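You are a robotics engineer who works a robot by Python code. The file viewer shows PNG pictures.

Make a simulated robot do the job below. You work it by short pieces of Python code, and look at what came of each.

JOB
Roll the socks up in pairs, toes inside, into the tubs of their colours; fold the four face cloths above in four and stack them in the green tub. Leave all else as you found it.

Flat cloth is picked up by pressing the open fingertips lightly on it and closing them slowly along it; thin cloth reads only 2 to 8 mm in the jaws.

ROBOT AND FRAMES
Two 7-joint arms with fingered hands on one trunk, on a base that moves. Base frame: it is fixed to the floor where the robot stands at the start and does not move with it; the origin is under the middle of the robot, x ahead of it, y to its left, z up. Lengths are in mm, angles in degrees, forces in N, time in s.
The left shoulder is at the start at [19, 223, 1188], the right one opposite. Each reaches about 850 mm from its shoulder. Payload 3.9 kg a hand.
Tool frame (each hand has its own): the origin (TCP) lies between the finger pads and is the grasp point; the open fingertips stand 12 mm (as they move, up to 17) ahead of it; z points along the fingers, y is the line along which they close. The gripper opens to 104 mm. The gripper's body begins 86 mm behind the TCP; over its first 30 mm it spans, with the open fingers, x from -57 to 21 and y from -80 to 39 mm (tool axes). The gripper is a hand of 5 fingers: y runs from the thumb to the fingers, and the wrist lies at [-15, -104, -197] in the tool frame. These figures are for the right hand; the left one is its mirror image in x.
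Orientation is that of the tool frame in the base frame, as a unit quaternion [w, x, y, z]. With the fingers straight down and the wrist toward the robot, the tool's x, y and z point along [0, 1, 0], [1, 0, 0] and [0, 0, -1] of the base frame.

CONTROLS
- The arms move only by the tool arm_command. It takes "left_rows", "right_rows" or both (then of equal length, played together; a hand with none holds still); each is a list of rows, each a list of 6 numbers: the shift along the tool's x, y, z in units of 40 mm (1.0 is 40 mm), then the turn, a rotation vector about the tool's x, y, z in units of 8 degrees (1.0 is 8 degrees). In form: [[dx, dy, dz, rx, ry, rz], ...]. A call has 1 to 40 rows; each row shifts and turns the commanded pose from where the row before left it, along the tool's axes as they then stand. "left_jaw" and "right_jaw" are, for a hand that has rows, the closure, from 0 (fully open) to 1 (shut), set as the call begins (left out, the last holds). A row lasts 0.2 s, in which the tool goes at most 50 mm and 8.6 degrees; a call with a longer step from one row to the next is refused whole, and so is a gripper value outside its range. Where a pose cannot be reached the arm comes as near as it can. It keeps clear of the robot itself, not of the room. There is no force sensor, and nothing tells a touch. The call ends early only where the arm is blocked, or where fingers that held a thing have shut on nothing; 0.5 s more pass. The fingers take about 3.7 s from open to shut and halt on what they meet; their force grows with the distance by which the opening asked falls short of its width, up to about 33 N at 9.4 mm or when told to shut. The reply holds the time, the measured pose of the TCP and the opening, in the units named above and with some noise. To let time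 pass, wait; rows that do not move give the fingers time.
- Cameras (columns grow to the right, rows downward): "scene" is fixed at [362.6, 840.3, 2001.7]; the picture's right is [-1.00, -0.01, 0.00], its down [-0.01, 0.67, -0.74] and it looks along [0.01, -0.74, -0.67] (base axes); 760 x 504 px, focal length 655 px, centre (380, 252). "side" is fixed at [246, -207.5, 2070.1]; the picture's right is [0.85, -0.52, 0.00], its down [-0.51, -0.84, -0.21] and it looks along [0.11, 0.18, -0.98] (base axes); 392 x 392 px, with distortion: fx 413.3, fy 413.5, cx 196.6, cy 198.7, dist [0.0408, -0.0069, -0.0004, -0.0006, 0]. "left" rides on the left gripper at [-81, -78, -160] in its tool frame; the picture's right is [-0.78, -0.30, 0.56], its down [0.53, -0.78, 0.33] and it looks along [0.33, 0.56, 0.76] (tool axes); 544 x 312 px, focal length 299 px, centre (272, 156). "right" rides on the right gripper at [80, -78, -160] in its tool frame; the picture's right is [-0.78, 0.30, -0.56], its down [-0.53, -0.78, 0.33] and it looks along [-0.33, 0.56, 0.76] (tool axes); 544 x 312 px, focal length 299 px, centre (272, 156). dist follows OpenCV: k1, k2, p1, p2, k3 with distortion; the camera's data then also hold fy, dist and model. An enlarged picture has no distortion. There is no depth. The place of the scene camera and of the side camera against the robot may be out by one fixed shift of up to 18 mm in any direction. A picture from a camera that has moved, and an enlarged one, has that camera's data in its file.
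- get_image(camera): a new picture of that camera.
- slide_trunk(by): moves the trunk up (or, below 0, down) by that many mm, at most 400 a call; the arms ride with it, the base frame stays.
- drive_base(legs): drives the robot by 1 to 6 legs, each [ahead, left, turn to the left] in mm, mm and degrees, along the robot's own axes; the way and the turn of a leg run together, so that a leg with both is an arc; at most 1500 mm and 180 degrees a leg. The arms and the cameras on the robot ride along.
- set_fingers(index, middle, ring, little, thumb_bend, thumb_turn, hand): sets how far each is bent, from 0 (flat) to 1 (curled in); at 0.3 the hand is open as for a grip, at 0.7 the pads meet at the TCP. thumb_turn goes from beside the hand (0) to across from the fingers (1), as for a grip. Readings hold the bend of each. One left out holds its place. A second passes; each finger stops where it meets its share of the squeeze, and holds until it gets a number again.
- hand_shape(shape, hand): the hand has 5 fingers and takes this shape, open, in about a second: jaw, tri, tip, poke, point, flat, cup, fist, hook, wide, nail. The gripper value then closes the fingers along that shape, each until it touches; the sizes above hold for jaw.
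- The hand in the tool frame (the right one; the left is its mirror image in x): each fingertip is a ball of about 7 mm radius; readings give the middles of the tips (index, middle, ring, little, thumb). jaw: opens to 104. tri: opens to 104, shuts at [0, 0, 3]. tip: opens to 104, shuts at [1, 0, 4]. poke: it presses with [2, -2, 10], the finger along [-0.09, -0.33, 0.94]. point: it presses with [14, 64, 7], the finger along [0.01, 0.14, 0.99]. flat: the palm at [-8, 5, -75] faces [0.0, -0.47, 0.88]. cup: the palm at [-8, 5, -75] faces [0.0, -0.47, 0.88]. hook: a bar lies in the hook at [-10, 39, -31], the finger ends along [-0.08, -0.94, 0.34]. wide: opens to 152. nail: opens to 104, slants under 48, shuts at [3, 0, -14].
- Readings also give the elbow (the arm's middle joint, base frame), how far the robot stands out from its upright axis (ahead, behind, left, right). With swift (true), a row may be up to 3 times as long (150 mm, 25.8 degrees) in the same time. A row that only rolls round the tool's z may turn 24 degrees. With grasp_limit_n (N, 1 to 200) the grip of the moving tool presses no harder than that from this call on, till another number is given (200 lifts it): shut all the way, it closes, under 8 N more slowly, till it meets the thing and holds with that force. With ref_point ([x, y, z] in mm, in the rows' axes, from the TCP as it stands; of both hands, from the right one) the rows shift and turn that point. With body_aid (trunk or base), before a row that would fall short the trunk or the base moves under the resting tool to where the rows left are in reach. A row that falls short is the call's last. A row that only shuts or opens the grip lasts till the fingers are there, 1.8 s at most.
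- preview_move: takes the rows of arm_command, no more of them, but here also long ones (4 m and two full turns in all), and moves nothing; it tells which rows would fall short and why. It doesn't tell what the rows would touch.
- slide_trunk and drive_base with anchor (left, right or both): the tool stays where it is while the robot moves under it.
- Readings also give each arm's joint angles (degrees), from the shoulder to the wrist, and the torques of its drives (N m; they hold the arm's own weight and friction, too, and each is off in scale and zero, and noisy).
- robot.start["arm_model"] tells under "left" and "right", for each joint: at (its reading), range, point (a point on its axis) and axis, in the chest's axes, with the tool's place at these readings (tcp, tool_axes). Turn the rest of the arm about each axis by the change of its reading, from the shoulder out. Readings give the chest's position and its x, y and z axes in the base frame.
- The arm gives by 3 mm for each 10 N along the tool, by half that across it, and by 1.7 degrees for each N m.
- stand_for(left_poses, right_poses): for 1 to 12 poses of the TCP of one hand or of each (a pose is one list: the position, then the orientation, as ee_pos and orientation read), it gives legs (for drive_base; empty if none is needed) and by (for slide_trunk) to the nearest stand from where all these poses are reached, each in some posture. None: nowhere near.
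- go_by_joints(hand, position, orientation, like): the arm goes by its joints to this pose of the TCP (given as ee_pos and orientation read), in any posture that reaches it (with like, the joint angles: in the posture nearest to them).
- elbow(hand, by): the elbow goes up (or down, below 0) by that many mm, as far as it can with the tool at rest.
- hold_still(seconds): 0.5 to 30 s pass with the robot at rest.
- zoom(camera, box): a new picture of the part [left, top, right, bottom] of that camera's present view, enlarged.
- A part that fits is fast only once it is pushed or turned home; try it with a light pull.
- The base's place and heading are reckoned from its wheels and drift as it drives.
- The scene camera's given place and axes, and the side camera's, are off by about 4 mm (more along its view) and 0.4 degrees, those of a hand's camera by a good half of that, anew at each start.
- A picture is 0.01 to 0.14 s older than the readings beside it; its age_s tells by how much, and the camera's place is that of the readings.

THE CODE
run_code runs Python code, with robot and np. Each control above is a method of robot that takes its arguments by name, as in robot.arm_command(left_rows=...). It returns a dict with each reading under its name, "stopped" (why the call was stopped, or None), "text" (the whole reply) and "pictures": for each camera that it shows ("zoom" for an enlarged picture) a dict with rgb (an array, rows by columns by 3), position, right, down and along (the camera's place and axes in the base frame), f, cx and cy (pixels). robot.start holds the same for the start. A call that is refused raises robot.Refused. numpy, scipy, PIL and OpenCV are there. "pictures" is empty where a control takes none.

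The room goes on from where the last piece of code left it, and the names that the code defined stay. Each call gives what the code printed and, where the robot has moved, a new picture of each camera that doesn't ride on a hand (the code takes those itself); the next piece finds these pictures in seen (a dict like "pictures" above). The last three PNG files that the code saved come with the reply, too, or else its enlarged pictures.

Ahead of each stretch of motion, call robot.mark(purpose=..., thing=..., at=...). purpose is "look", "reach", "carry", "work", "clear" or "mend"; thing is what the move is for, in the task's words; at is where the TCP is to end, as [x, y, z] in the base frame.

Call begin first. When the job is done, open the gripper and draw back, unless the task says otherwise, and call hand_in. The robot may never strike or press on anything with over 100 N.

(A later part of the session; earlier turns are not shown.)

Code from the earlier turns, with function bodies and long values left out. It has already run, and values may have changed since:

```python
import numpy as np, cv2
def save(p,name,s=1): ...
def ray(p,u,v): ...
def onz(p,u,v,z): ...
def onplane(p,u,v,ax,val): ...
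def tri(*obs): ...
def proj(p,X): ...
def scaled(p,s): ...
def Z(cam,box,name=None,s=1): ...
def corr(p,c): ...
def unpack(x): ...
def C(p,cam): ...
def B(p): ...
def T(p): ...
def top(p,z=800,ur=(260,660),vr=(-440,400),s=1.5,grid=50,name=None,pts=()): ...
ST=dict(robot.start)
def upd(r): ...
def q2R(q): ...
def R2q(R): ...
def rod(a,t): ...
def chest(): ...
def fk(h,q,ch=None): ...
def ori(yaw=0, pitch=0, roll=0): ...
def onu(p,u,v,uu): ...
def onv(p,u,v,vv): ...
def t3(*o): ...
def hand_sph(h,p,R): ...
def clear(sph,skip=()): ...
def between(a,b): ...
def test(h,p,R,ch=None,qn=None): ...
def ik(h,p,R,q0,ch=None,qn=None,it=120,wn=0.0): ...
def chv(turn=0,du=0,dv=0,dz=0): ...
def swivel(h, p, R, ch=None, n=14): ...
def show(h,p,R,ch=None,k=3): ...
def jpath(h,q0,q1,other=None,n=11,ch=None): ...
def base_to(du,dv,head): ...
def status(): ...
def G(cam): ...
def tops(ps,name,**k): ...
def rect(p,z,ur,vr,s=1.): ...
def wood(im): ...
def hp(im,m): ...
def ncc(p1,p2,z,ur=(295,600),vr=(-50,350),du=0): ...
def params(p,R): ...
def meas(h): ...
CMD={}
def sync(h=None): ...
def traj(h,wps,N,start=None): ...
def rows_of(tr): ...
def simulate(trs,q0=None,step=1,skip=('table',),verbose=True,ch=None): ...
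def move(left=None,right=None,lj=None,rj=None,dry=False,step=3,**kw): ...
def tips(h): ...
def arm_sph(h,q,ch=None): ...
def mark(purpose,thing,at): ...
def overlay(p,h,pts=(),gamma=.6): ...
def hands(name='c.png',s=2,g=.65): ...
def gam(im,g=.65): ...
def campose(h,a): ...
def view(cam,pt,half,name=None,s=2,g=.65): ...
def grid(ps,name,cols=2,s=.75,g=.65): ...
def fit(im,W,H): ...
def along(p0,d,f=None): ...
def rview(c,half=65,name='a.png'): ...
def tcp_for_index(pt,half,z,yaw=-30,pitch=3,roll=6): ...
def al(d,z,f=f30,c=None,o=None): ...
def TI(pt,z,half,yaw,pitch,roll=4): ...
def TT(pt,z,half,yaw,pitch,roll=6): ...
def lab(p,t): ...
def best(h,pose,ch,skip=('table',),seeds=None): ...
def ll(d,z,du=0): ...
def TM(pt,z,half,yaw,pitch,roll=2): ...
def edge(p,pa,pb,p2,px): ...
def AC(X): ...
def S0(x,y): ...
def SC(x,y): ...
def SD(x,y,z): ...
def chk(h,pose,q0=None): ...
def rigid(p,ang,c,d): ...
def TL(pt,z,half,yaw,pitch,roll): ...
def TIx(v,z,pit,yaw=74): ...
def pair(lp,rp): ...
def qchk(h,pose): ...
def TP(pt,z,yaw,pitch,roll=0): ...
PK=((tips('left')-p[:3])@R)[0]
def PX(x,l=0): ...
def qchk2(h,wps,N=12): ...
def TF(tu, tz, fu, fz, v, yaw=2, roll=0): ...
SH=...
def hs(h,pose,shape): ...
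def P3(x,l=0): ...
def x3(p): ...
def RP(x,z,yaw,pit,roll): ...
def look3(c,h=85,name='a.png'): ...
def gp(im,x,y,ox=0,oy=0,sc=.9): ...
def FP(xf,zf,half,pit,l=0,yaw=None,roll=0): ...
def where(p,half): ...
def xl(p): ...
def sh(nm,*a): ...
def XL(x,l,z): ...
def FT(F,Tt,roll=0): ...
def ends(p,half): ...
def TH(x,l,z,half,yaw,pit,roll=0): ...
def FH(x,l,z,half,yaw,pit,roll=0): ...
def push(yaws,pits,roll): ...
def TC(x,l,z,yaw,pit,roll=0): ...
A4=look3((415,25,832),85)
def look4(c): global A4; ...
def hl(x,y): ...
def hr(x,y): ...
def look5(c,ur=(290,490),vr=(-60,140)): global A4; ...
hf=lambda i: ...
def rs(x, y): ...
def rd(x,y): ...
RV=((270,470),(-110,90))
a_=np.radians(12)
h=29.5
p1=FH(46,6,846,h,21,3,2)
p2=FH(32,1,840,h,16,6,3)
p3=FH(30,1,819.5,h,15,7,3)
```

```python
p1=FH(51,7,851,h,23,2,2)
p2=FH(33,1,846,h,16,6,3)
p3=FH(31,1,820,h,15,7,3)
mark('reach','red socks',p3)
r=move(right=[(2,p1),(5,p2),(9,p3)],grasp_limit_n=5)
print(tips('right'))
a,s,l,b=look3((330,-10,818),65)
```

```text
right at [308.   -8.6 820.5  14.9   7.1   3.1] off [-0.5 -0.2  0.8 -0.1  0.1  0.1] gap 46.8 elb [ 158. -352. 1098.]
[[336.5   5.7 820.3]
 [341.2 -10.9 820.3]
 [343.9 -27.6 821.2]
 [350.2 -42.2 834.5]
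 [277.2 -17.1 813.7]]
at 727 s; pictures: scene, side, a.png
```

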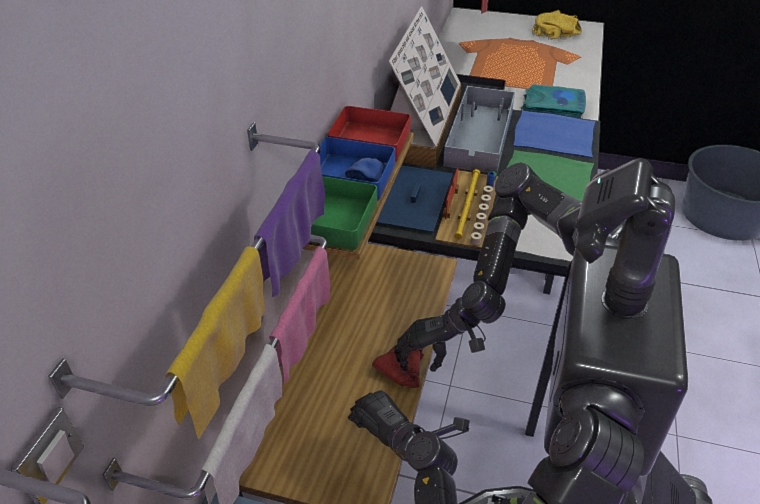

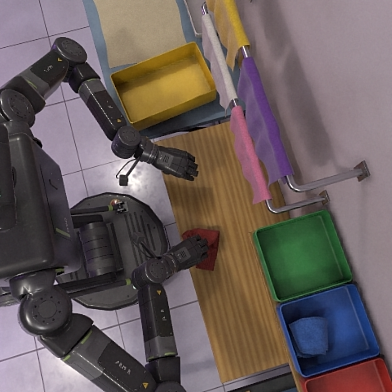

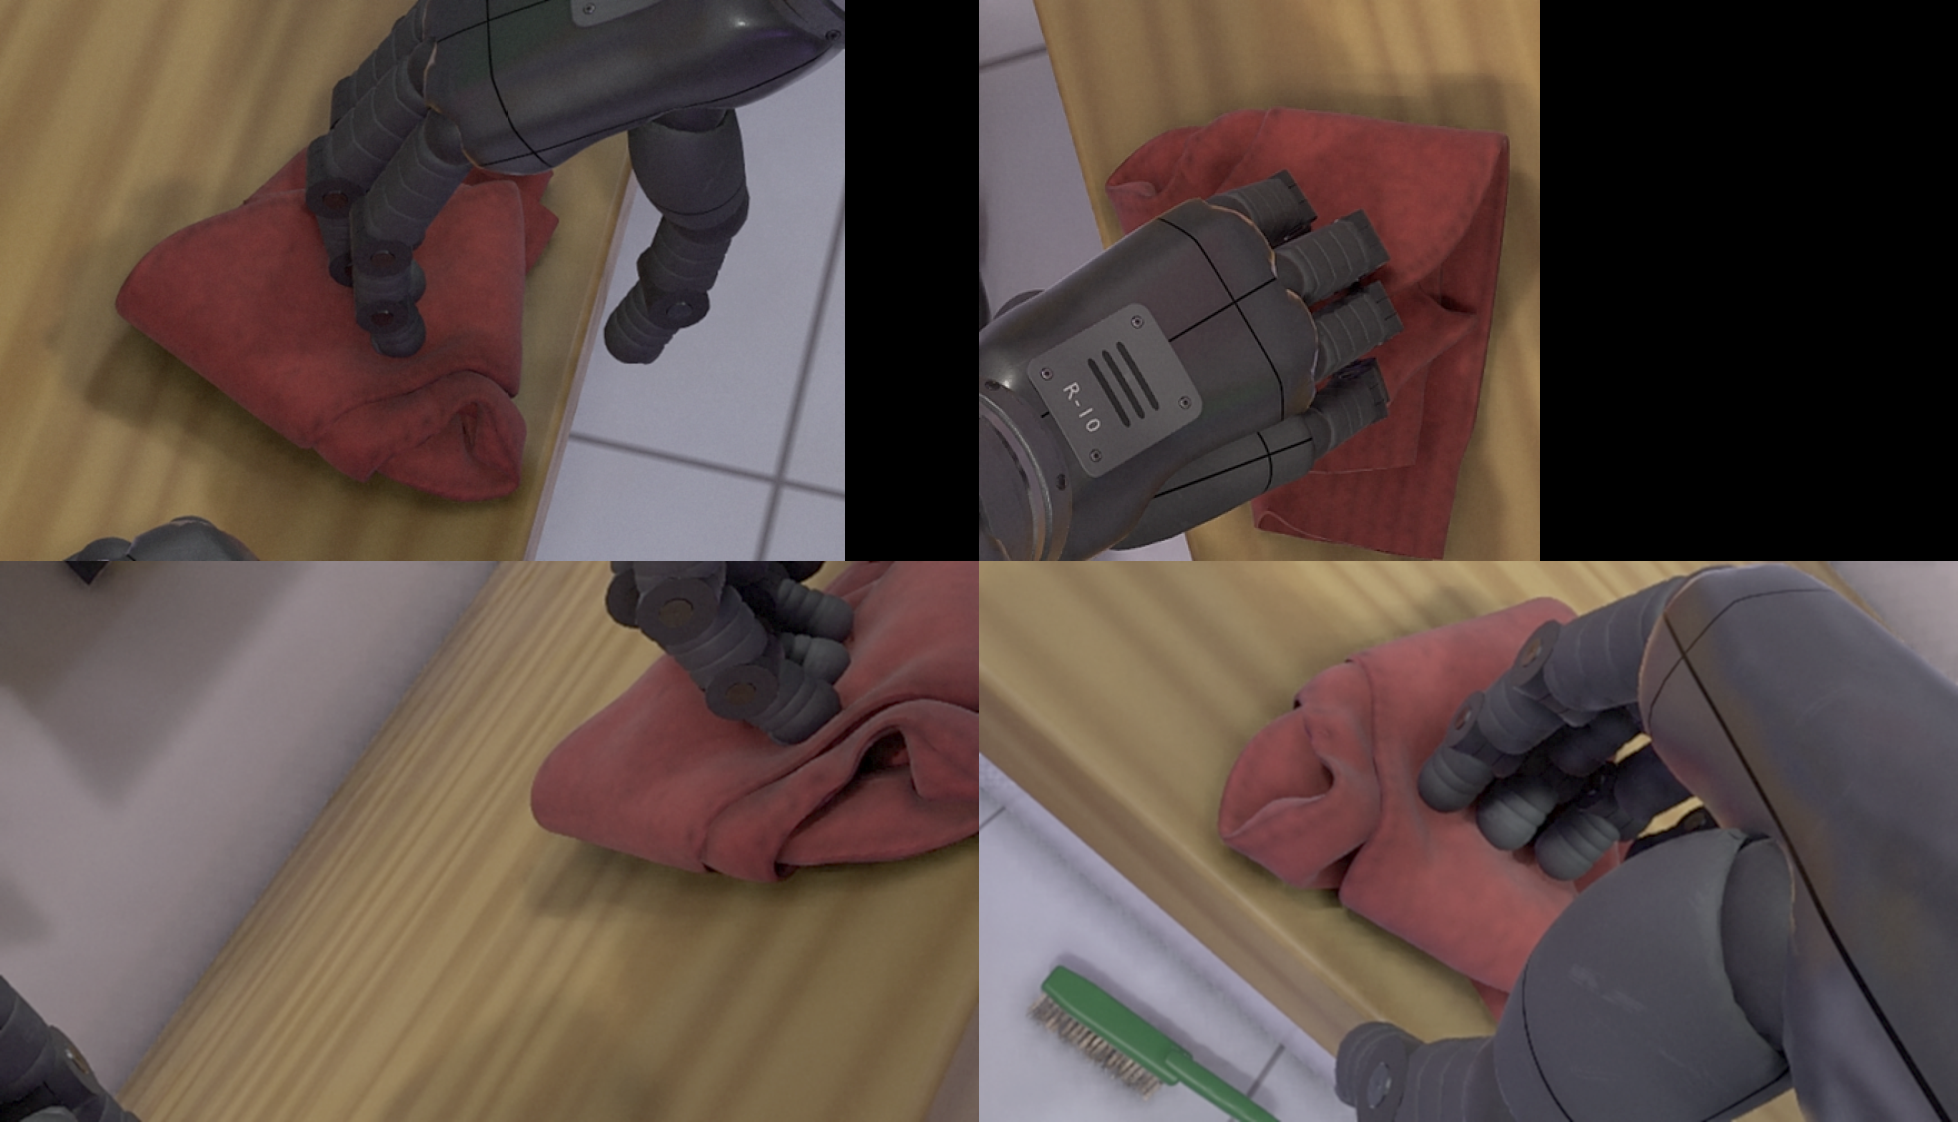

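```python
w=[(1,FH(31,1,820,30,15,8,3)),(5,FH(31.5,1,820,22.5,15,12.5,3)),(9,FH(32,1,820.5,15.5,15,18,3)),(11,FH(32,1,820.5,15,15,18.5,3))]
for (k,p),h in zip(w,(30,22.5,15.5,15)):print(np.round(p,1),ends(p,h))
mark('work','red socks',w[-1][1])
r=move(right=w,rj=1.0,grasp_limit_n=5)
print(tips('right'))
a,s,l,b=look3((335,-10,818),65)
```

```text
[308.   -8.6 819.1  15.    8.    3. ] [array([ 31.,   1., 820.]), array([-28.,  -2., 812.])]
[315.7  -6.5 818.3  15.   12.5   3. ] [array([ 32.,   1., 820.]), array([-12.,  -1., 810.])]
[322.9  -4.6 818.8  15.   18.    3. ] [array([ 32.,   1., 820.]), array([  3.,  -1., 811.])]
[323.4  -4.5 818.9  15.   18.5   3. ] [array([ 32.,   1., 820.]), array([  4.,  -0., 811.])]
right at [322.4  -4.4 820.8  15.1  18.4   3.1] off [-1.   0.1  1.9  0.1 -0.1  0.1] gap 0.0 elb [ 145. -353. 1081.]
[[323.9   2.3 818.2]
 [330.2 -14.  816.1]
 [329.9 -29.6 819.7]
 [333.2 -46.7 830.9]
 [311.6  -6.8 813.4]]
at 729 s; pictures: scene, side, a.png
```

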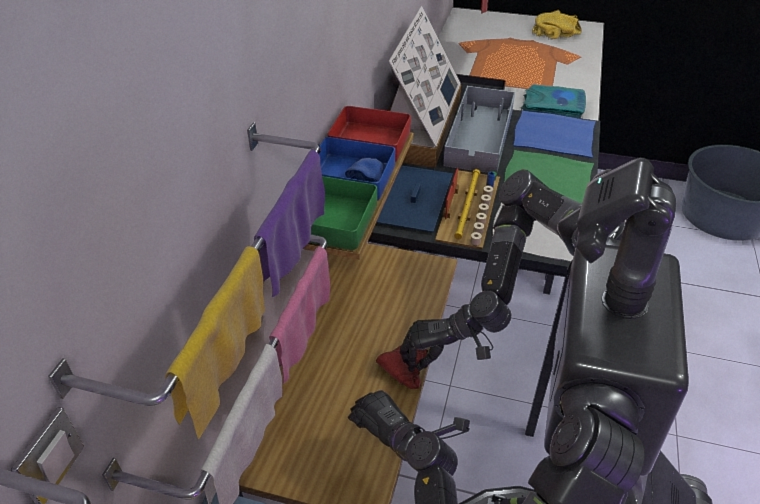

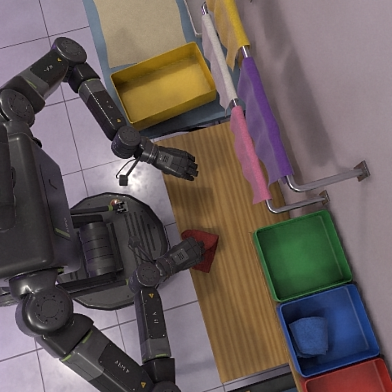

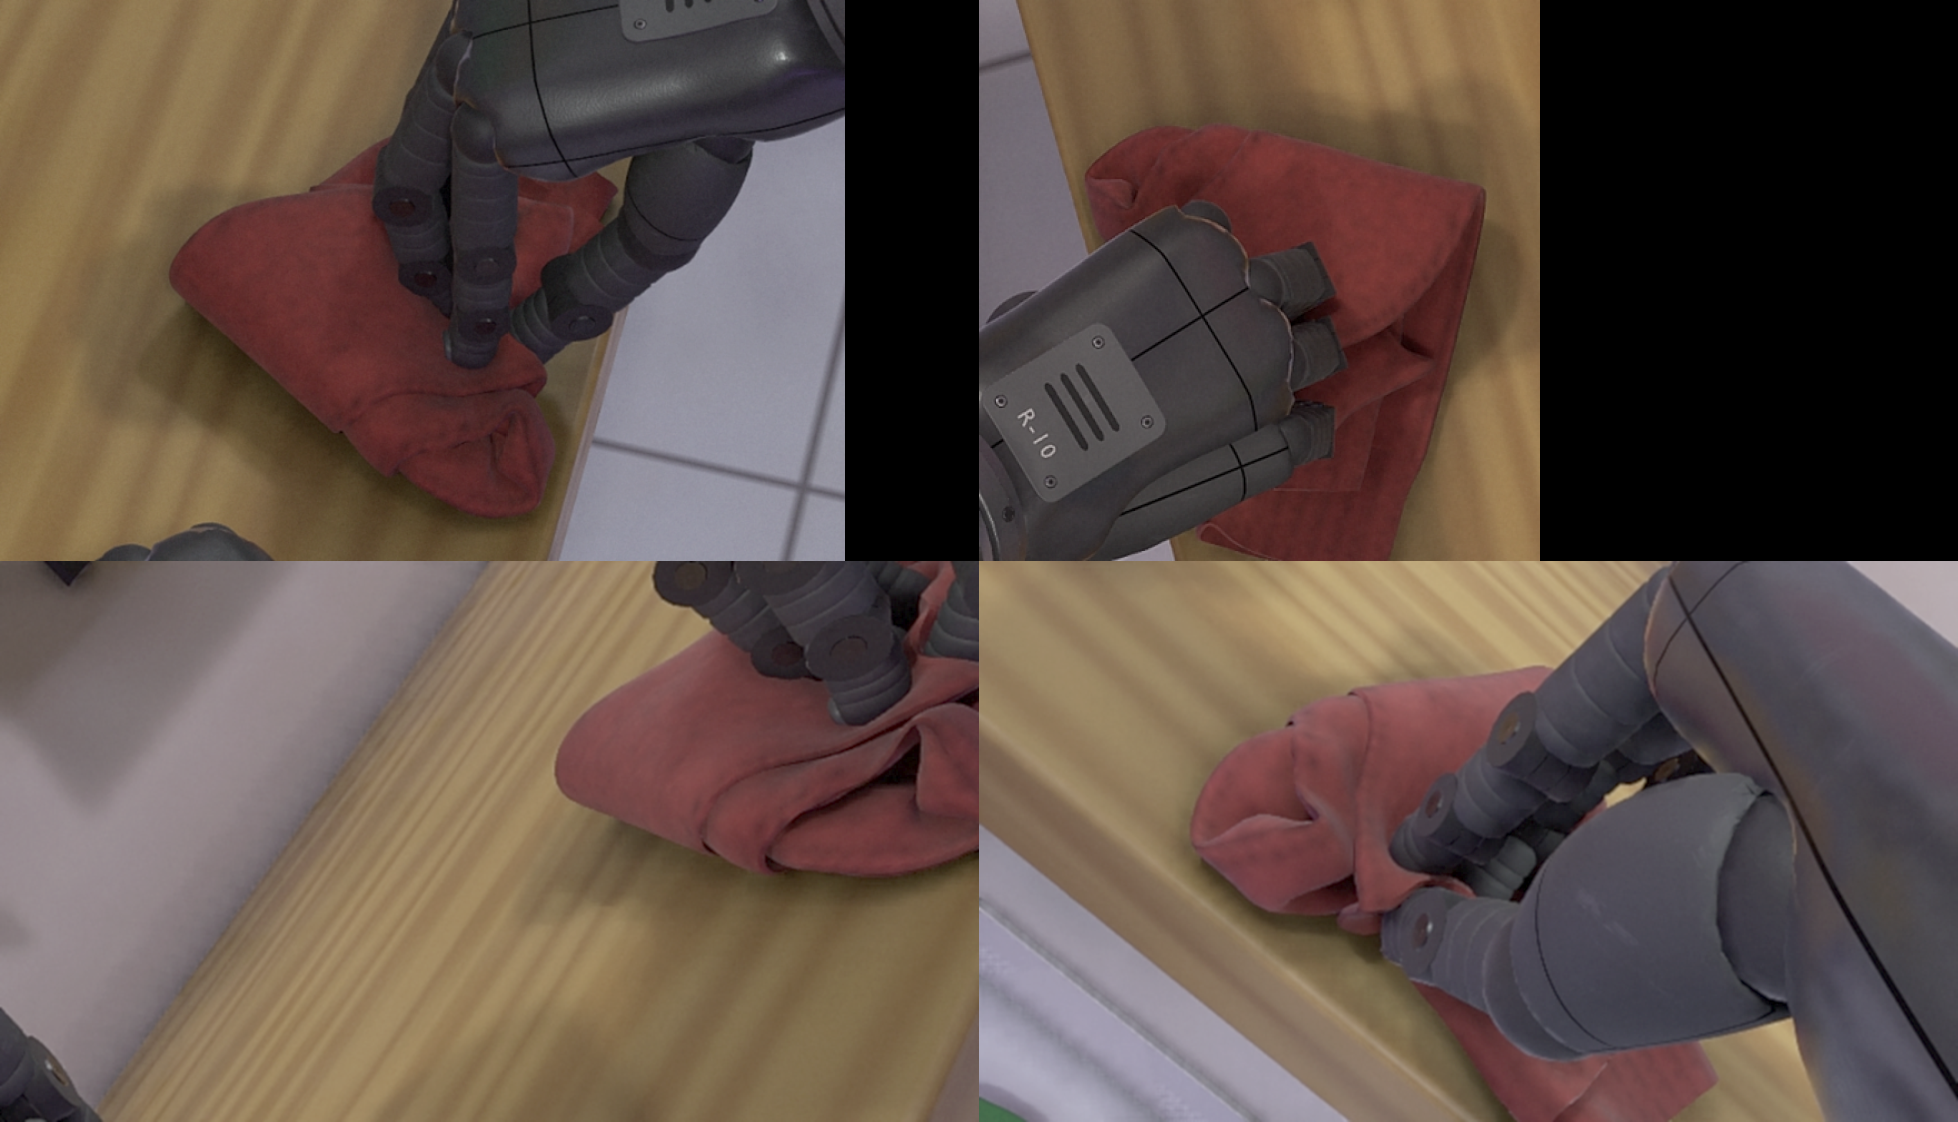

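```python
c=(318,-3,815)
b=view('right',c,32);a=view('scene',c,45,s=1);l=view('left',(322,10,815),30)
grid([a,b,l],'a.png',cols=2,s=.9,g=.55)
print({k:v for k,v in ST.items() if k.startswith('right') and ('finger' in k or 'bend' in k or 'force' in k)})
```

```text
{'right_finger_gap': 0.0, 'right_bend': [0.7, 0.71, 0.72, 0.72, 0.7, 1.0], 'right_fingertips': [[5.9, 2.2, 3.8], [-11.6, 3.3, 5.4], [-26.3, 0.3, -0.2], [-43.1, 2.6, -12.2], [0.3, -12.8, 3.6]]}
at 729 s; pictures: a.png
```

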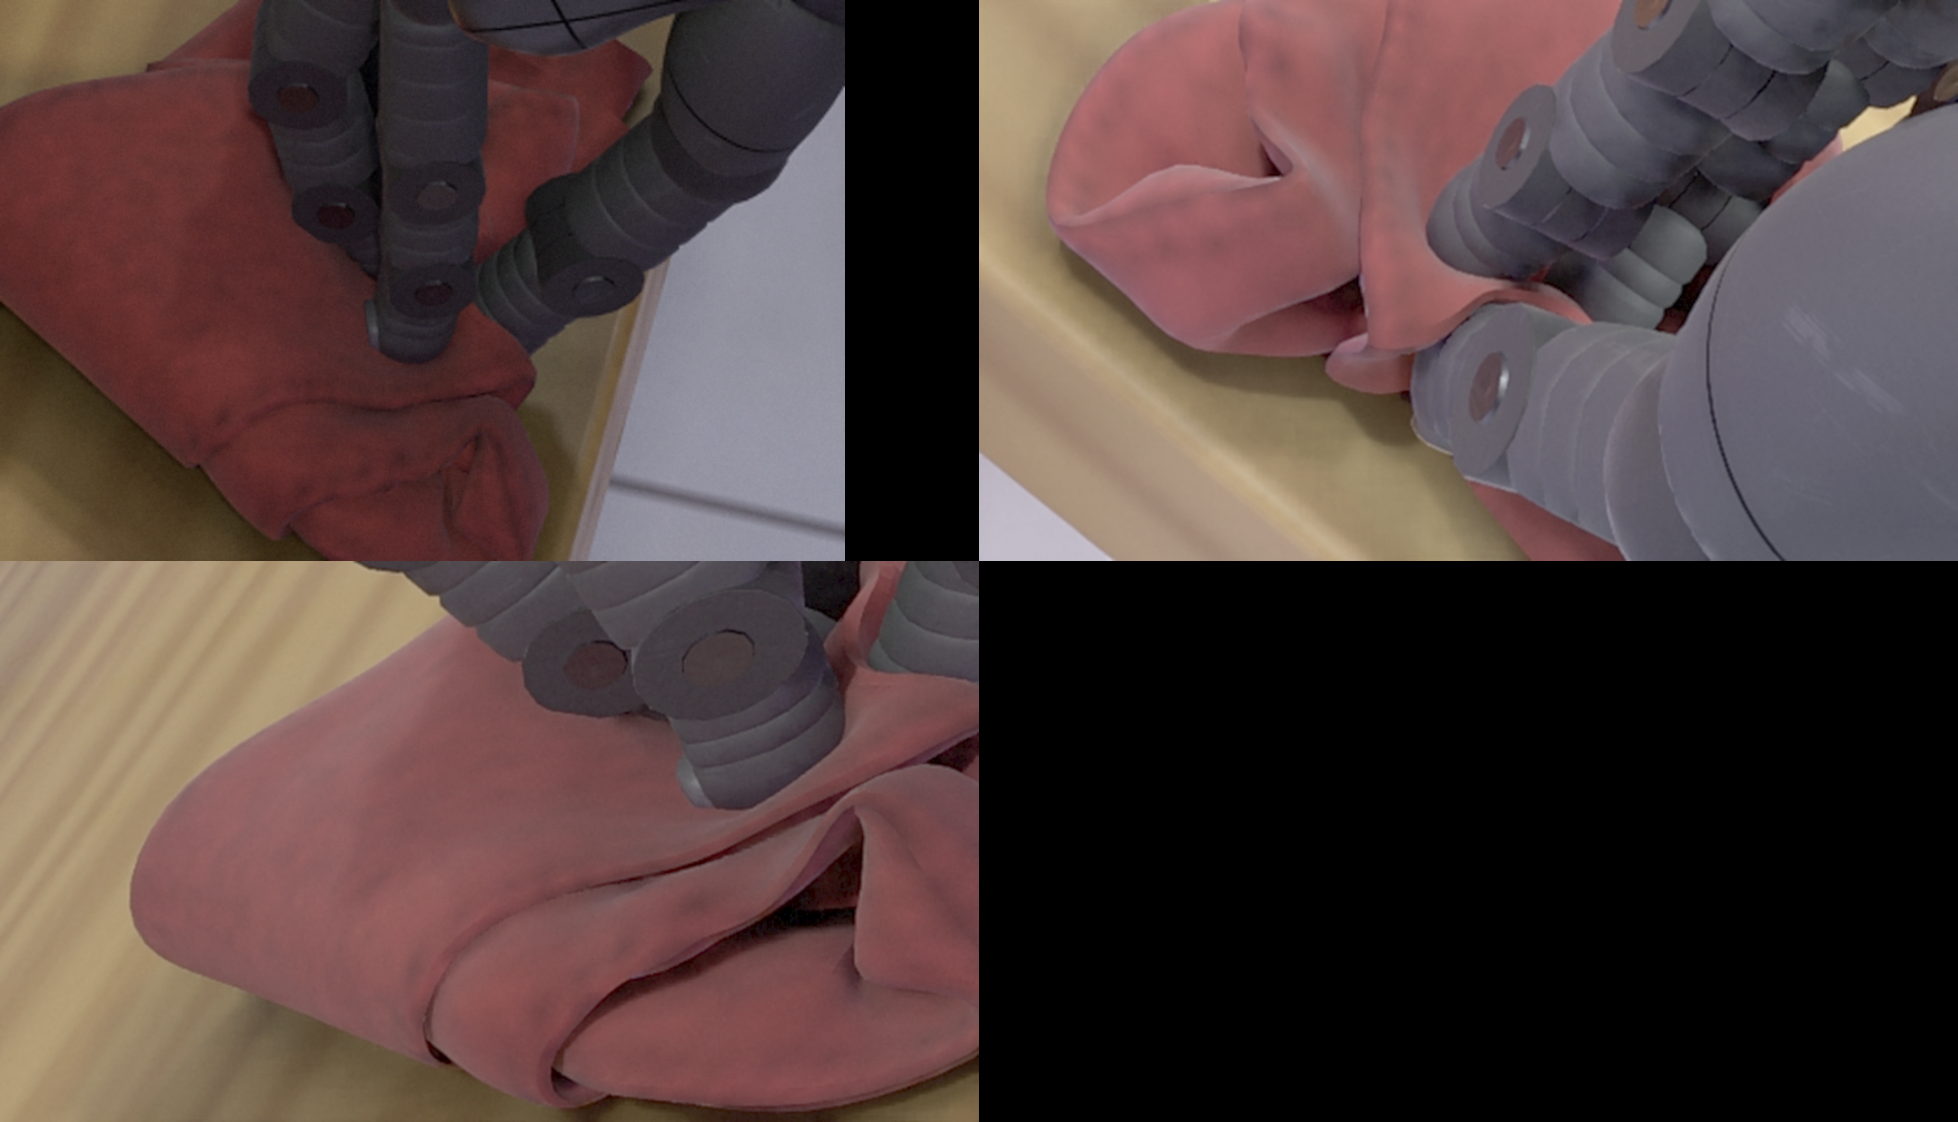

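```python
RV=((270,470),(-120,80))
look5((340,-10,815),ur=RV[0],vr=RV[1])
```

```text
at 729 s; pictures: a.png
```

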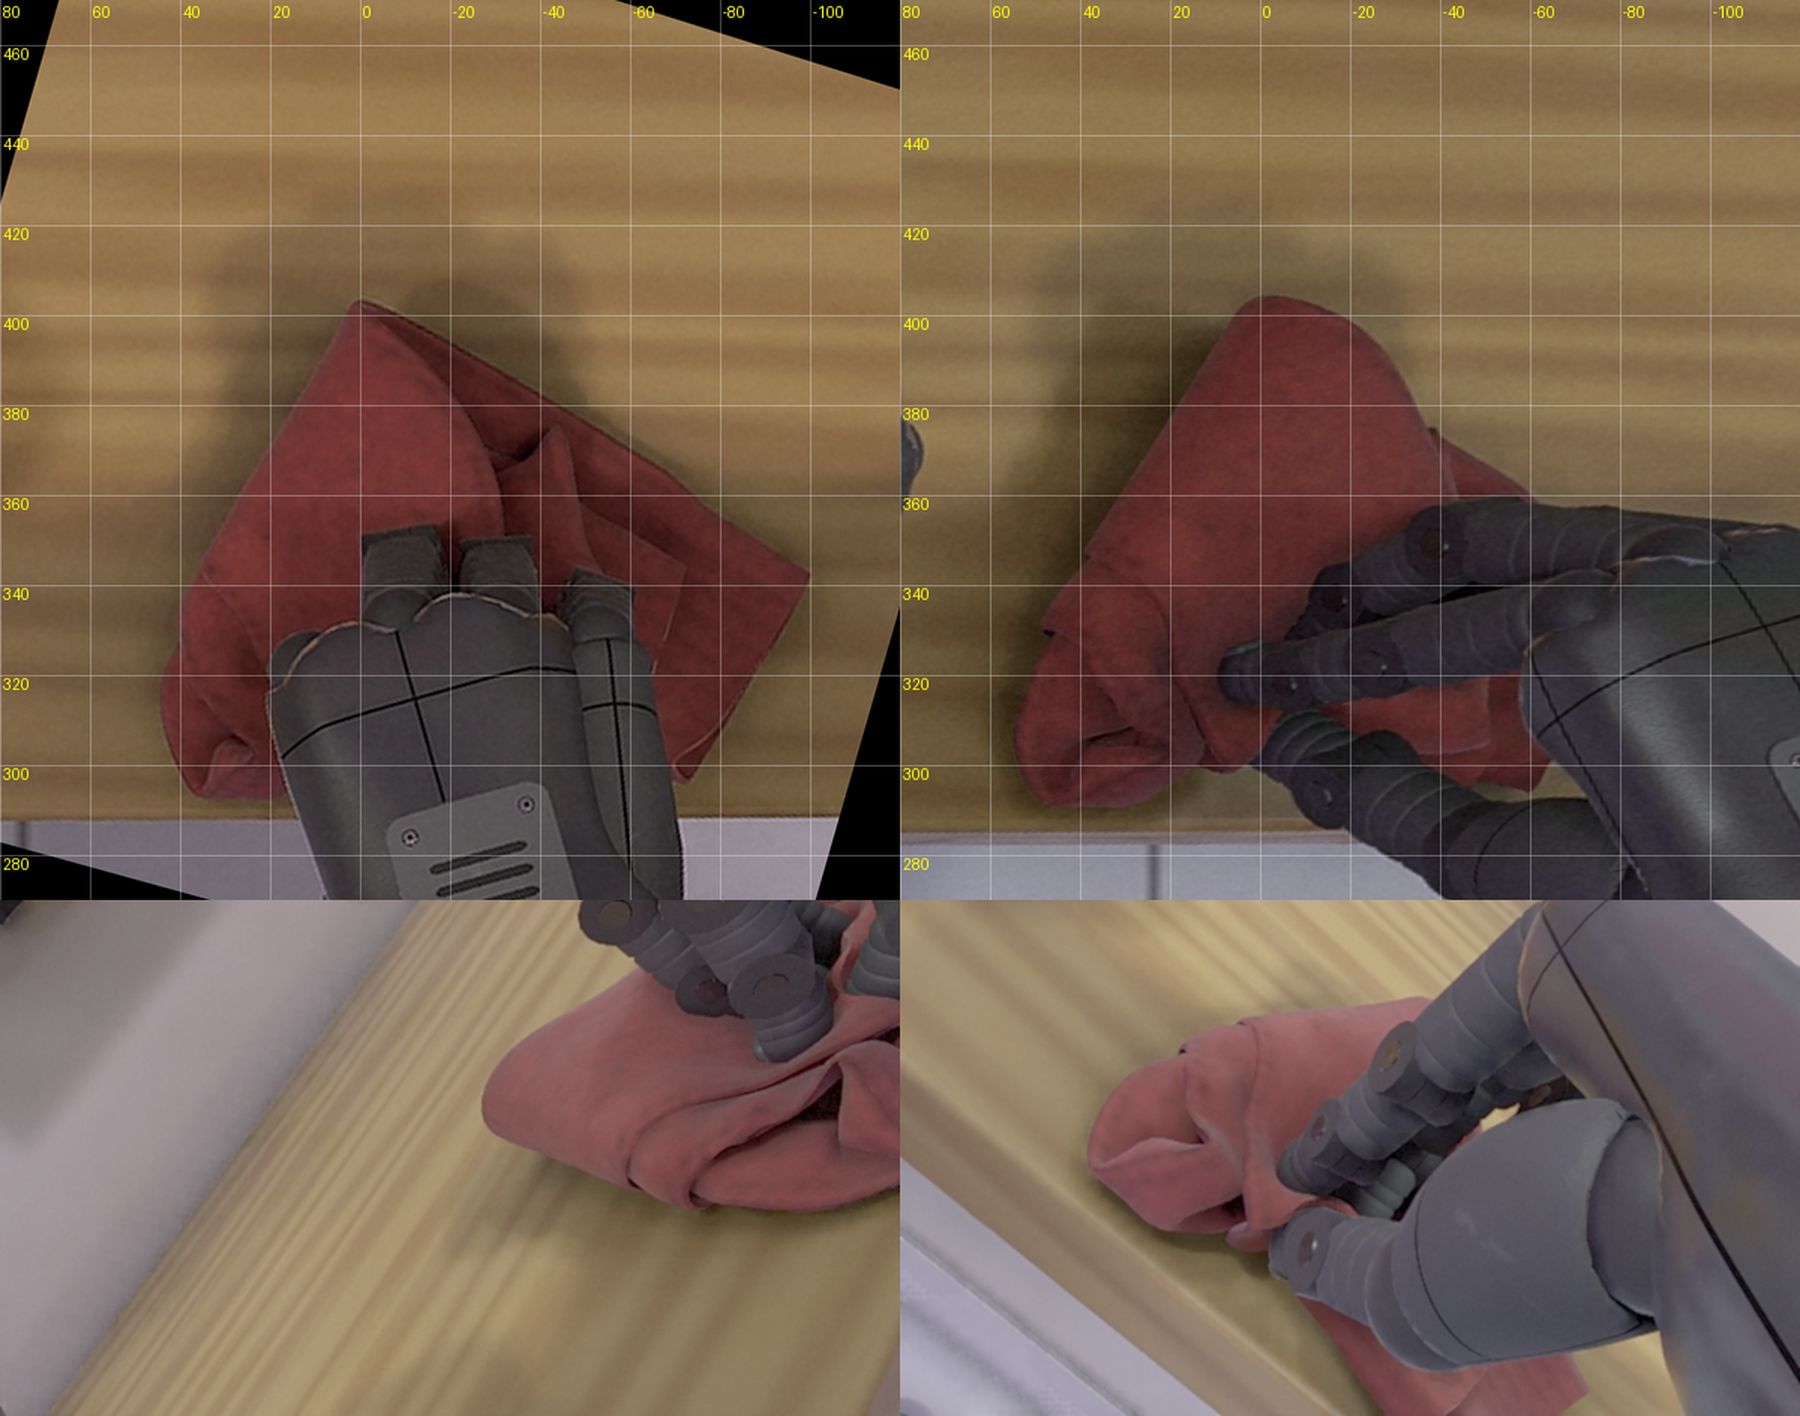

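```python
c0=np.array([319.,-86.]);a_=np.radians(58);d=np.array([np.cos(a_),np.sin(a_)]);n=np.array([-np.sin(a_),np.cos(a_)])
print(xl(tips('right')[4]),xl(tips('right')[0]))
h=12.8
w=[(2,TT((315,-6.5),820,h,17,22,3)),(7,TT((334,-2),822,h,36,25,1))]
for k,p in w:print(np.round(p,1),ends(p,h))
w2=w+[(12,TT((353,13),822,h,56,25,-2))]
tr=move(right=w2,dry=True,step=2)
```

```text
[ 63.  48. 813.] [ 77.  43. 818.]
[325.3  -3.5 827.8  17.   22.    3. ] [array([ 83.,  30., 829.]), array([ 65.,  46., 820.])]
[342.3   4.  830.3  36.   25.    1. ] [array([101.,  23., 833.]), array([ 79.,  32., 822.])]
max step 6.3 5.0
 0 r [  59   57 -109  133  -17  -63   98] e0 [(187, 'lowcloth', 'lit'), (199, 'shelf', 'kn')] | (130, 'cam', 'cam')
 2 r [  59   59 -109  134  -22  -60   99] e0 [(179, 'lowcloth', 'lit'), (193, 'shelf', 'kn')] | (138, 'cam', 'cam')
 4 r [  60   61 -110  132  -25  -52   98] e0 [(171, 'lowcloth', 'lit'), (187, 'shelf', 'kn')] | (135, 'fm', 'fm')
 6 r [  63   63 -111  129  -27  -40   97] e0 [(161, 'lowcloth', 'lit'), (179, 'shelf', 'kn')] | (127, 'fm', 'fm')
 8 r [  66   63 -111  125  -28  -29   95] e0 [(152, 'lowcloth', 'lit'), (173, 'shelf', 'kn')] | (118, 'fm', 'fm')
10 r [  69   62 -111  120  -29  -17   94] e0 [(145, 'lowcloth', 'lit'), (165, 'shelf', 'palm')] | (106, 'fm', 'fm')
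12 r [  70   61 -111  118  -30  -11   93] e0 [(141, 'lowcloth', 'kn'), (160, 'shelf', 'palm')] | (100, 'fm', 'fm')
every row is in reach
right fingertips at the last pose, as now bent (base frame): [[350.0, -67.0, 827.0], [362.0, -80.0, 828.0], [368.0, -94.0, 831.0], [375.0, -109.0, 844.0], [343.0, -80.0, 821.0]]
at 729 s; pictures: scene, side
```

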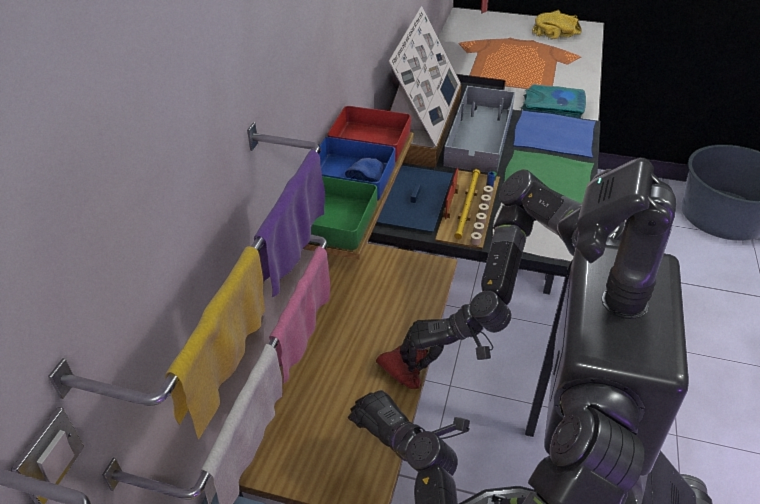

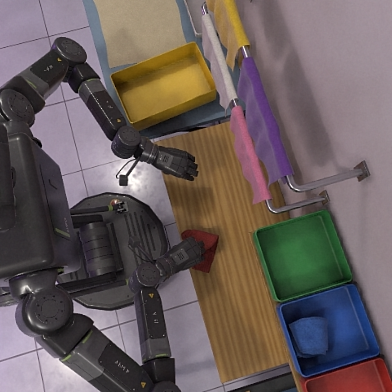

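```python
w=[(2,TT((315,-6.5),820.5,h,18,20,3)),(7,TT((335,-2),823,h,37,23,1))]
mark('work','red socks',w[-1][1])
r=move(right=w)
print(tips('right'))
look5((350,0,815),ur=RV[0],vr=RV[1])
```

```text
right at [343.4   4.6 831.   37.1  23.1   1.1] off [-0.1  0.3  0.1  0.1  0.1  0.1] gap 0.0 elb [ 134. -370. 1112.]
[[342.8  10.2 828.9]
 [351.9  -2.3 827.9]
 [359.5 -16.2 830.9]
 [367.8 -31.3 842.5]
 [334.9  -1.4 822.7]]
at 731 s; pictures: scene, side, a.png
```

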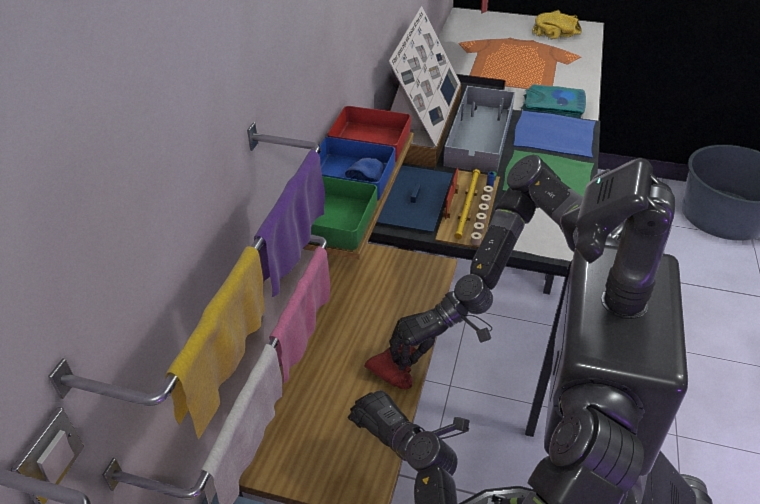

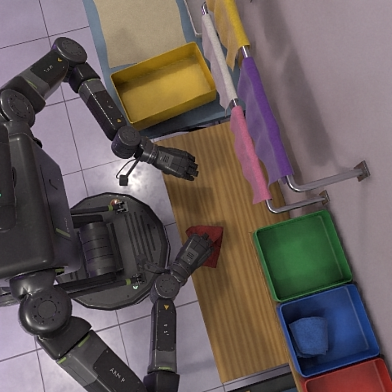

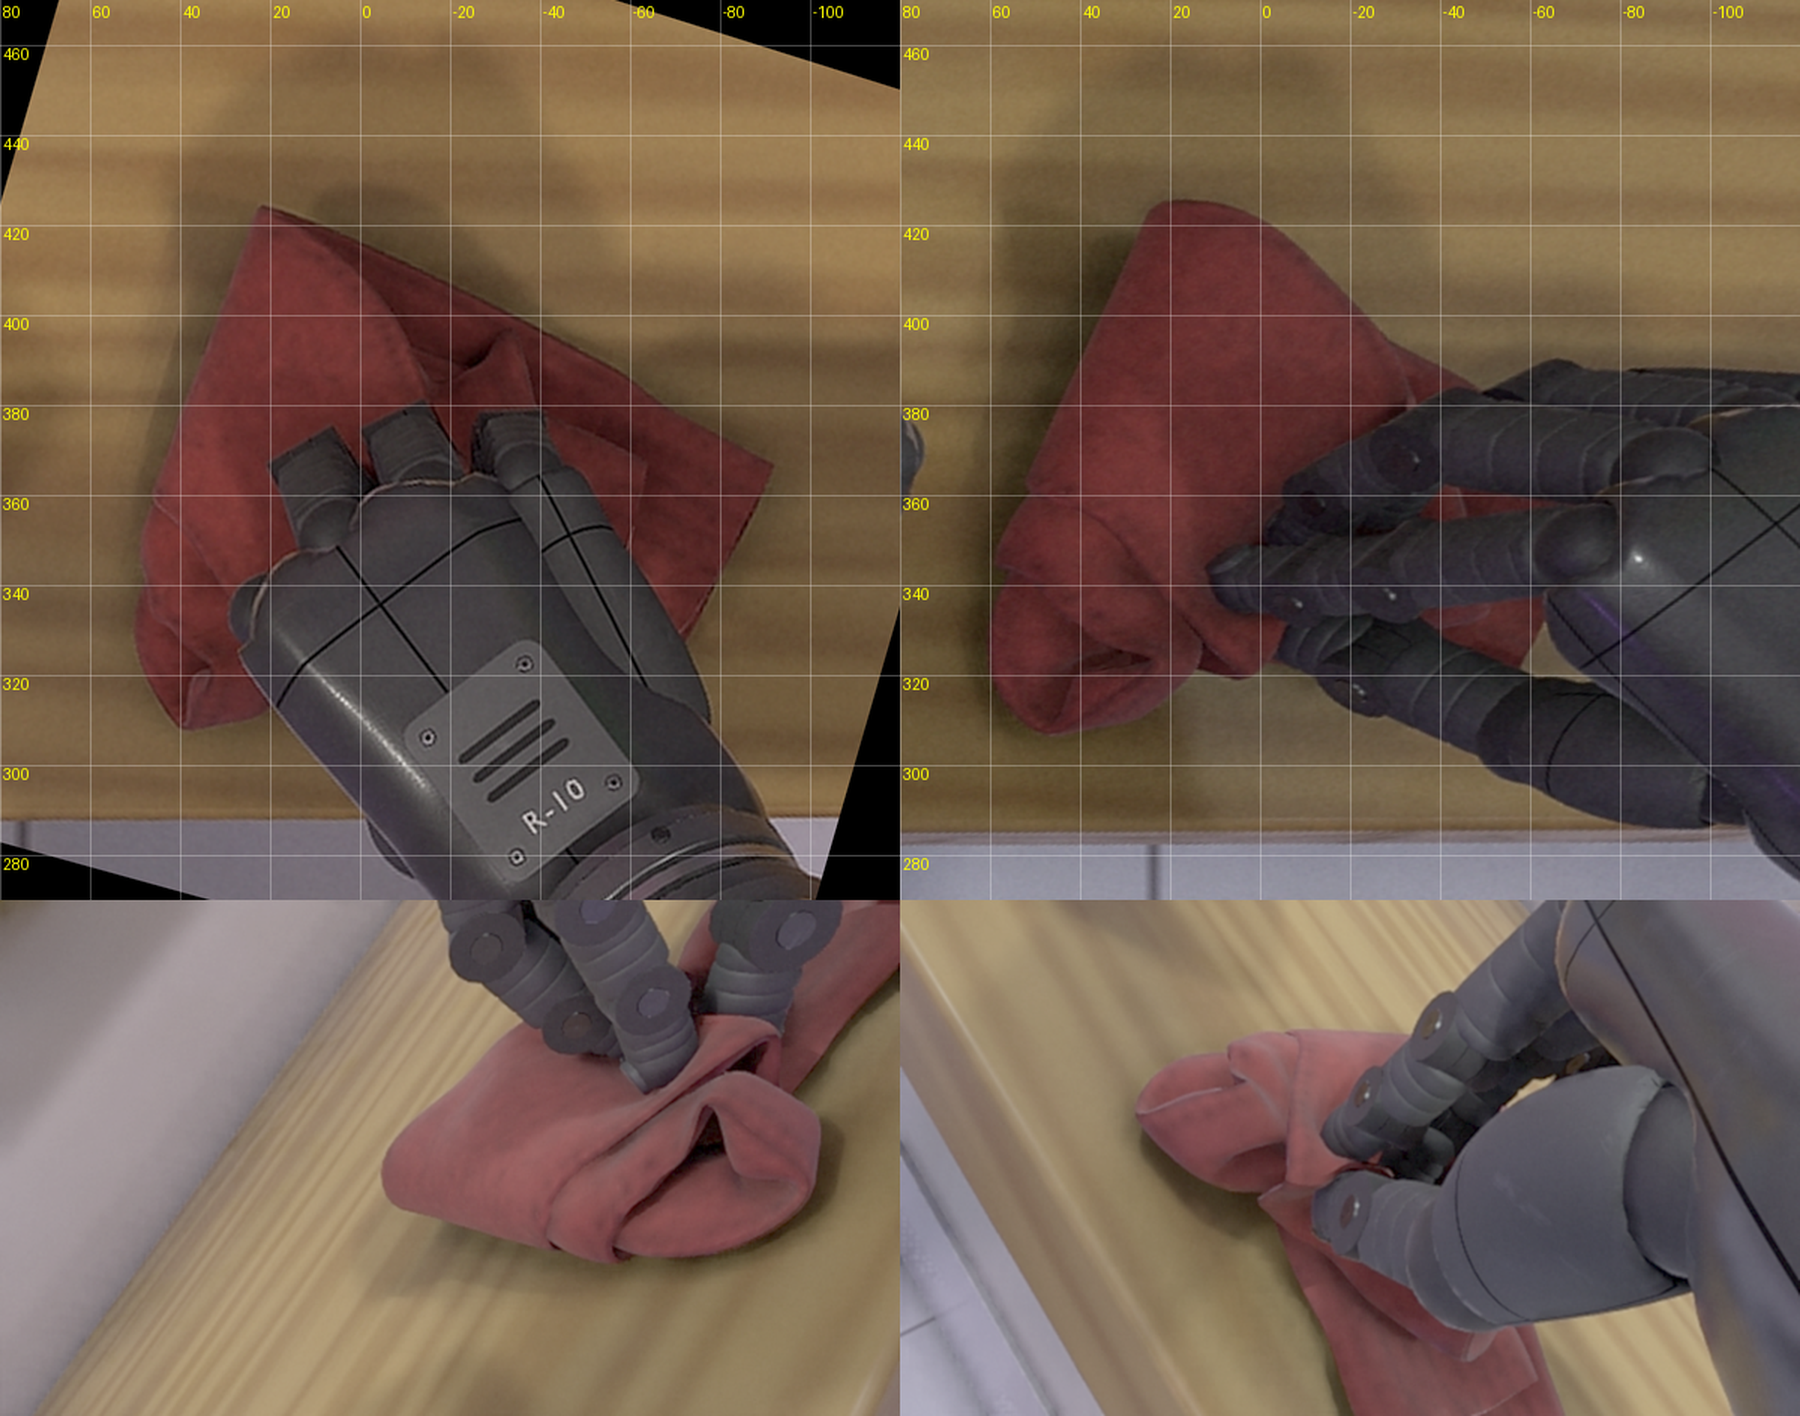

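```python
c0=np.array([344.,-78.]);a_=np.radians(63);d=np.array([np.cos(a_),np.sin(a_)]);n=np.array([-np.sin(a_),np.cos(a_)])
print(SH.keys(),[ (k,len(v)) for k,v in SH.items()])
print(SH['poke']);print(SH['shut'])
print(robot.start['arm_model']['left'])
```

```text
dict_keys(['poke', 'shut']) [('poke', 19), ('shut', 19)]
[('kn', [10, 20, -70, 18]), ('kn', [-15, 20, -70, 18]), ('kn', [-42, 18, -72, 18]), ('palm', [3, -20, -105, 24]), ('palm', [-36, -20, -105, 24]), ('heel', [-15, -45, -130, 36]), ('flange', [-15, -70, -154, 38]), ('wrist', [-15, -104, -197, 44]), ('cam', [86, -88, -172, 23]), ('brk', [45, -80, -165, 13]), ('tip', [1, 7, 5, 8]), ('dip', [3, 15, -15, 9]), ('pip', [6, 30, -38, 10]), ('pip', [-12, 30, -36, 10]), ('pip', [-30, 27, -38, 10]), ('pip', [-45, 22, -45, 10]), ('tt', [13, 1, -38, 8]), ('thm', [8, -22, -33, 10]), ('thb', [5, -38, -70, 19])]
[('kn', [10, 20, -70, 18]), ('kn', [-15, 20, -70, 18]), ('kn', [-42, 18, -72, 18]), ('palm', [3, -20, -105, 24]), ('palm', [-36, -20, -105, 24]), ('heel', [-15, -45, -130, 36]), ('flange', [-15, -70, -154, 38]), ('wrist', [-15, -104, -197, 44]), ('cam', [86, -88, -172, 23]), ('brk', [45, -80, -165, 13]), ('tip', [6, 8, 4, 8]), ('dip', [6, 26, -12, 9]), ('pip', [6, 38, -36, 10]), ('pip', [-12, 42, -36, 10]), ('pip', [-30, 38, -38, 10]), ('tt', [0, -8, 3, 8]), ('thm', [0, -22, -18, 10]), ('thm', [1, -32, -42, 12]), ('thb', [3, -40, -72, 20])]
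{'at': [160.85, 5.19, -100.3, 42.69, -62.75, 108.53, -140.91], 'range': [[-66.0, 170.0], [-23.0, 147.0], [-147.0, 147.0], [2.0, 144.0], [-164.0, 164.0], [-115.0, 115.0], [-172.0, 172.0]], 'point': [[39.8, 154.9, 0.4], [39.8, 224.4, 0.3], [71.9, 233.4, 92.8], [150.7, 234.8, 309.1], [188.5, 192.7, 390.1], [265.4, 69.9, 536.0], [299.9, 69.9, 493.2]], 'axis': [[0.0, -1.0, 0.0012], [-0.9447, 0.0004, 0.3279], [-0.3265, -0.0915, -0.9407], [0.9242, 0.1776, -0.3381], [-0.3743, 0.597, -0.7095], [0.4906, 0.7768, 0.3948], [-0.6272, 0.0002, 0.7789]], 'slides': [False, False, False, False, False, False, False], 'tcp': [376.2, 54.8, 342.2], 'tool_axes': [[-0.0006, 1.0, -0.0008], [0.9995, 0.0006, 0.0322], [0.0322, -0.0008, -0.9995]]}
at 731 s; pictures: none, as the robot has not moved
```

```python
print(status())
import itertools
def RH(t,l,yaw,pit,roll): return TH(t,l,823,12.8,yaw,pit,roll)
res=[]
Rc=[(y,p,r) for y in(20,37,60,85) for p in(-15,5,25,42) for r in(-20,0,20)]
RS={k:(hs('right',RH(65,43,*k),'shut'),hs('right',RH(112,17,k[0]+25,*k[1:]),'shut')) for k in Rc}
for pin in[(10,20),(10,-20),(50,-21)]:
    out=[]
    for y,p,r in itertools.product(range(-130,11,20),(0,20,35,48),(-30,0,20,40)):
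        L=hs('left',TP(XL(*pin,0)[:2],802,y,p,r),'poke')
        if (L[0][:,2]-L[1]).min()<796: continue
        for k in Rc:
            c=min(between(L,RS[k][0])[0],between(L,RS[k][1])[0]);out.append((c,(y,p,r),k))
    out.sort(reverse=True);print(pin,out[:8])
    print('   roll0',[o for o in out if o[2][2]==0 and o[1][0]<=-30 and o[1][0]>=-110][:6])
```

```text
left tcp [372.4 185.3 870.9] gap 0.0 q [ 32  48 -70 128 -13 -43  56] elb [114. 588. 990.] [(51, 'tray', 'fore'), (62, 'table', 'thm'), (105, 'lowcloth', 'lit')]
right tcp [343.4   4.6 831. ] gap 0.0 q [  67   63 -112  127  -22  -34   92] elb [ 134. -370. 1112.] [(32, 'table', 'thm'), (154, 'lowcloth', 'lit'), (173, 'shelf', 'kn')]
t 731.2 base [-31.2 136.5] -15.6 chest z 1188.9 stopped None
None
(10, 20) []
   roll0 []
(10, -20) []
   roll0 []
(50, -21) []
   roll0 []
at 731 s; pictures: none, as the robot has not moved
```

```python
print(PK)
for pin in[(10,20),(10,-20),(50,-21)]:
    out=[]
    for y,p,r in itertools.product(range(-130,11,20),(0,20,35,48),(-30,0,20,40)):
        L=hs('left',TP(XL(*pin,0)[:2],809.5,y,p,r),'poke')
        zz=L[0][:,2]-L[1];zz[10]=900
        if zz.min()<803: continue
        for k in Rc:
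            c=min(between(L,RS[k][0])[0],between(L,RS[k][1])[0]);out.append((c,(y,p,r),k))
    out.sort(reverse=True);print(pin,out[:8])
    print('   roll0',[o for o in out if o[2][2]==0 and o[1][0]<=-30 and o[1][0]>=-110][:6])
```

```text
[-0.96620907  6.98334856  4.99598635]
(10, 20) [(49, (-30, 0, 40), (60, -15, -20)), (48, (-10, 0, 40), (37, -15, -20)), (48, (-30, 0, 40), (37, -15, -20)), (47, (10, 20, 40), (20, -15, -20)), (47, (10, 0, 40), (20, -15, -20)), (47, (-10, 0, 40), (20, -15, -20)), (47, (-30, 0, 40), (20, -15, -20)), (47, (-50, 0, 40), (37, -15, -20))]
   roll0 [(40, (-30, 0, 40), (37, -15, 0)), (37, (-30, 0, 40), (60, -15, 0)), (36, (-50, 0, 40), (60, -15, 0)), (36, (-50, 0, 40), (37, -15, 0)), (35, (-30, 0, 40), (85, -15, 0)), (32, (-50, 0, 40), (20, -15, 0))]
(10, -20) [(72, (10, 0, 40), (60, -15, -20)), (72, (-10, 0, 40), (60, -15, -20)), (70, (10, 20, 40), (37, -15, -20)), (70, (-10, 0, 40), (37, -15, -20)), (70, (-30, 0, 40), (37, -15, -20)), (69, (-10, 20, 40), (37, -15, -20)), (66, (10, 20, 40), (60, -15, -20)), (66, (10, 0, 40), (37, -15, -20))]
   roll0 [(49, (-30, 0, 40), (85, -15, 0)), (48, (-30, 0, 40), (60, -15, 0)), (43, (-30, 0, 40), (37, -15, 0)), (41, (-30, 20, 40), (60, -15, 0)), (39, (-30, 20, 40), (85, -15, 0)), (39, (-30, 20, 40), (37, -15, 0))]
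(50, -21) [(52, (-10, 0, 40), (60, -15, -20)), (50, (10, 0, 40), (60, -15, -20)), (50, (-130, 35, -30), (60, -15, -20)), (49, (-130, 20, -30), (60, -15, -20)), (49, (-130, 0, -30), (60, -15, -20)), (46, (-130, 35, -30), (85, -15, -20)), (46, (-130, 20, -30), (37, 5, -20)), (46, (-130, 0, -30), (85, -15, -20))]
   roll0 [(31, (-110, 35, -30), (85, -15, 0)), (20, (-110, 35, -30), (60, -15, 0)), (20, (-110, 20, -30), (85, -15, 0)), (18, (-110, 35, -30), (60, 5, 0)), (18, (-110, 20, -30), (60, -15, 0)), (15, (-30, 0, 40), (60, -15, 0))]
at 731 s; pictures: none, as the robot has not moved
```

```python
c0=np.array([321.,-3.]);a_=np.radians(18);d=np.array([np.cos(a_),np.sin(a_)]);n=np.array([-np.sin(a_),np.cos(a_)])
print(xl(tips('right')[4]),xl(tips('right')[0]))
w=[(2,TC(19,0,829,33,19,1)),(5,TC(14,0,827,26,14,2)),(9,TH(-19,0,816,30,20,11,3))]
for (k,p),h in zip(w,(13,21,30)):print(np.round(p,1),ends(p,h))
tr=move(right=w,dry=True,step=3)
```

```text
[ 14.  -3. 823.] [ 25.   6. 829.]
[339.1   2.9 829.   33.   19.    1. ] [array([ 32.,   4., 830.]), array([  8.,  -3., 822.])]
[334.3   1.3 827.   26.   14.    2. ] [array([ 35.,   3., 829.]), array([ -5.,  -3., 819.])]
[3.301e+02 8.000e-01 8.249e+02 2.000e+01 1.100e+01 3.000e+00] [array([ 40.,   2., 827.]), array([-19.,   0., 816.])]
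max step 3.0 3.5
 0 r [  67   63 -112  127  -22  -33   92] e0 [(154, 'lowcloth', 'lit'), (173, 'shelf', 'kn')] | (122, 'fm', 'fm')
 3 r [  71   60 -114  130  -10  -44   89] e0 [(162, 'lowcloth', 'lit'), (177, 'shelf', 'kn')] | (126, 'fm', 'fm')
 6 r [  72   57 -114  132   -3  -52   90] e0 [(169, 'lowcloth', 'lit'), (180, 'shelf', 'palm')] | (131, 'fm', 'fm')
 9 r [  71   56 -113  132    0  -56   91] e0 [(174, 'lowcloth', 'lit'), (182, 'shelf', 'heel')] | (134, 'cam', 'cam')
every row is in reach
right fingertips at the last pose, as now bent (base frame): [[320.0, -81.0, 822.0], [320.0, -97.0, 821.0], [320.0, -113.0, 824.0], [321.0, -130.0, 835.0], [306.0, -87.0, 819.0]]
at 731 s; pictures: scene, side
```

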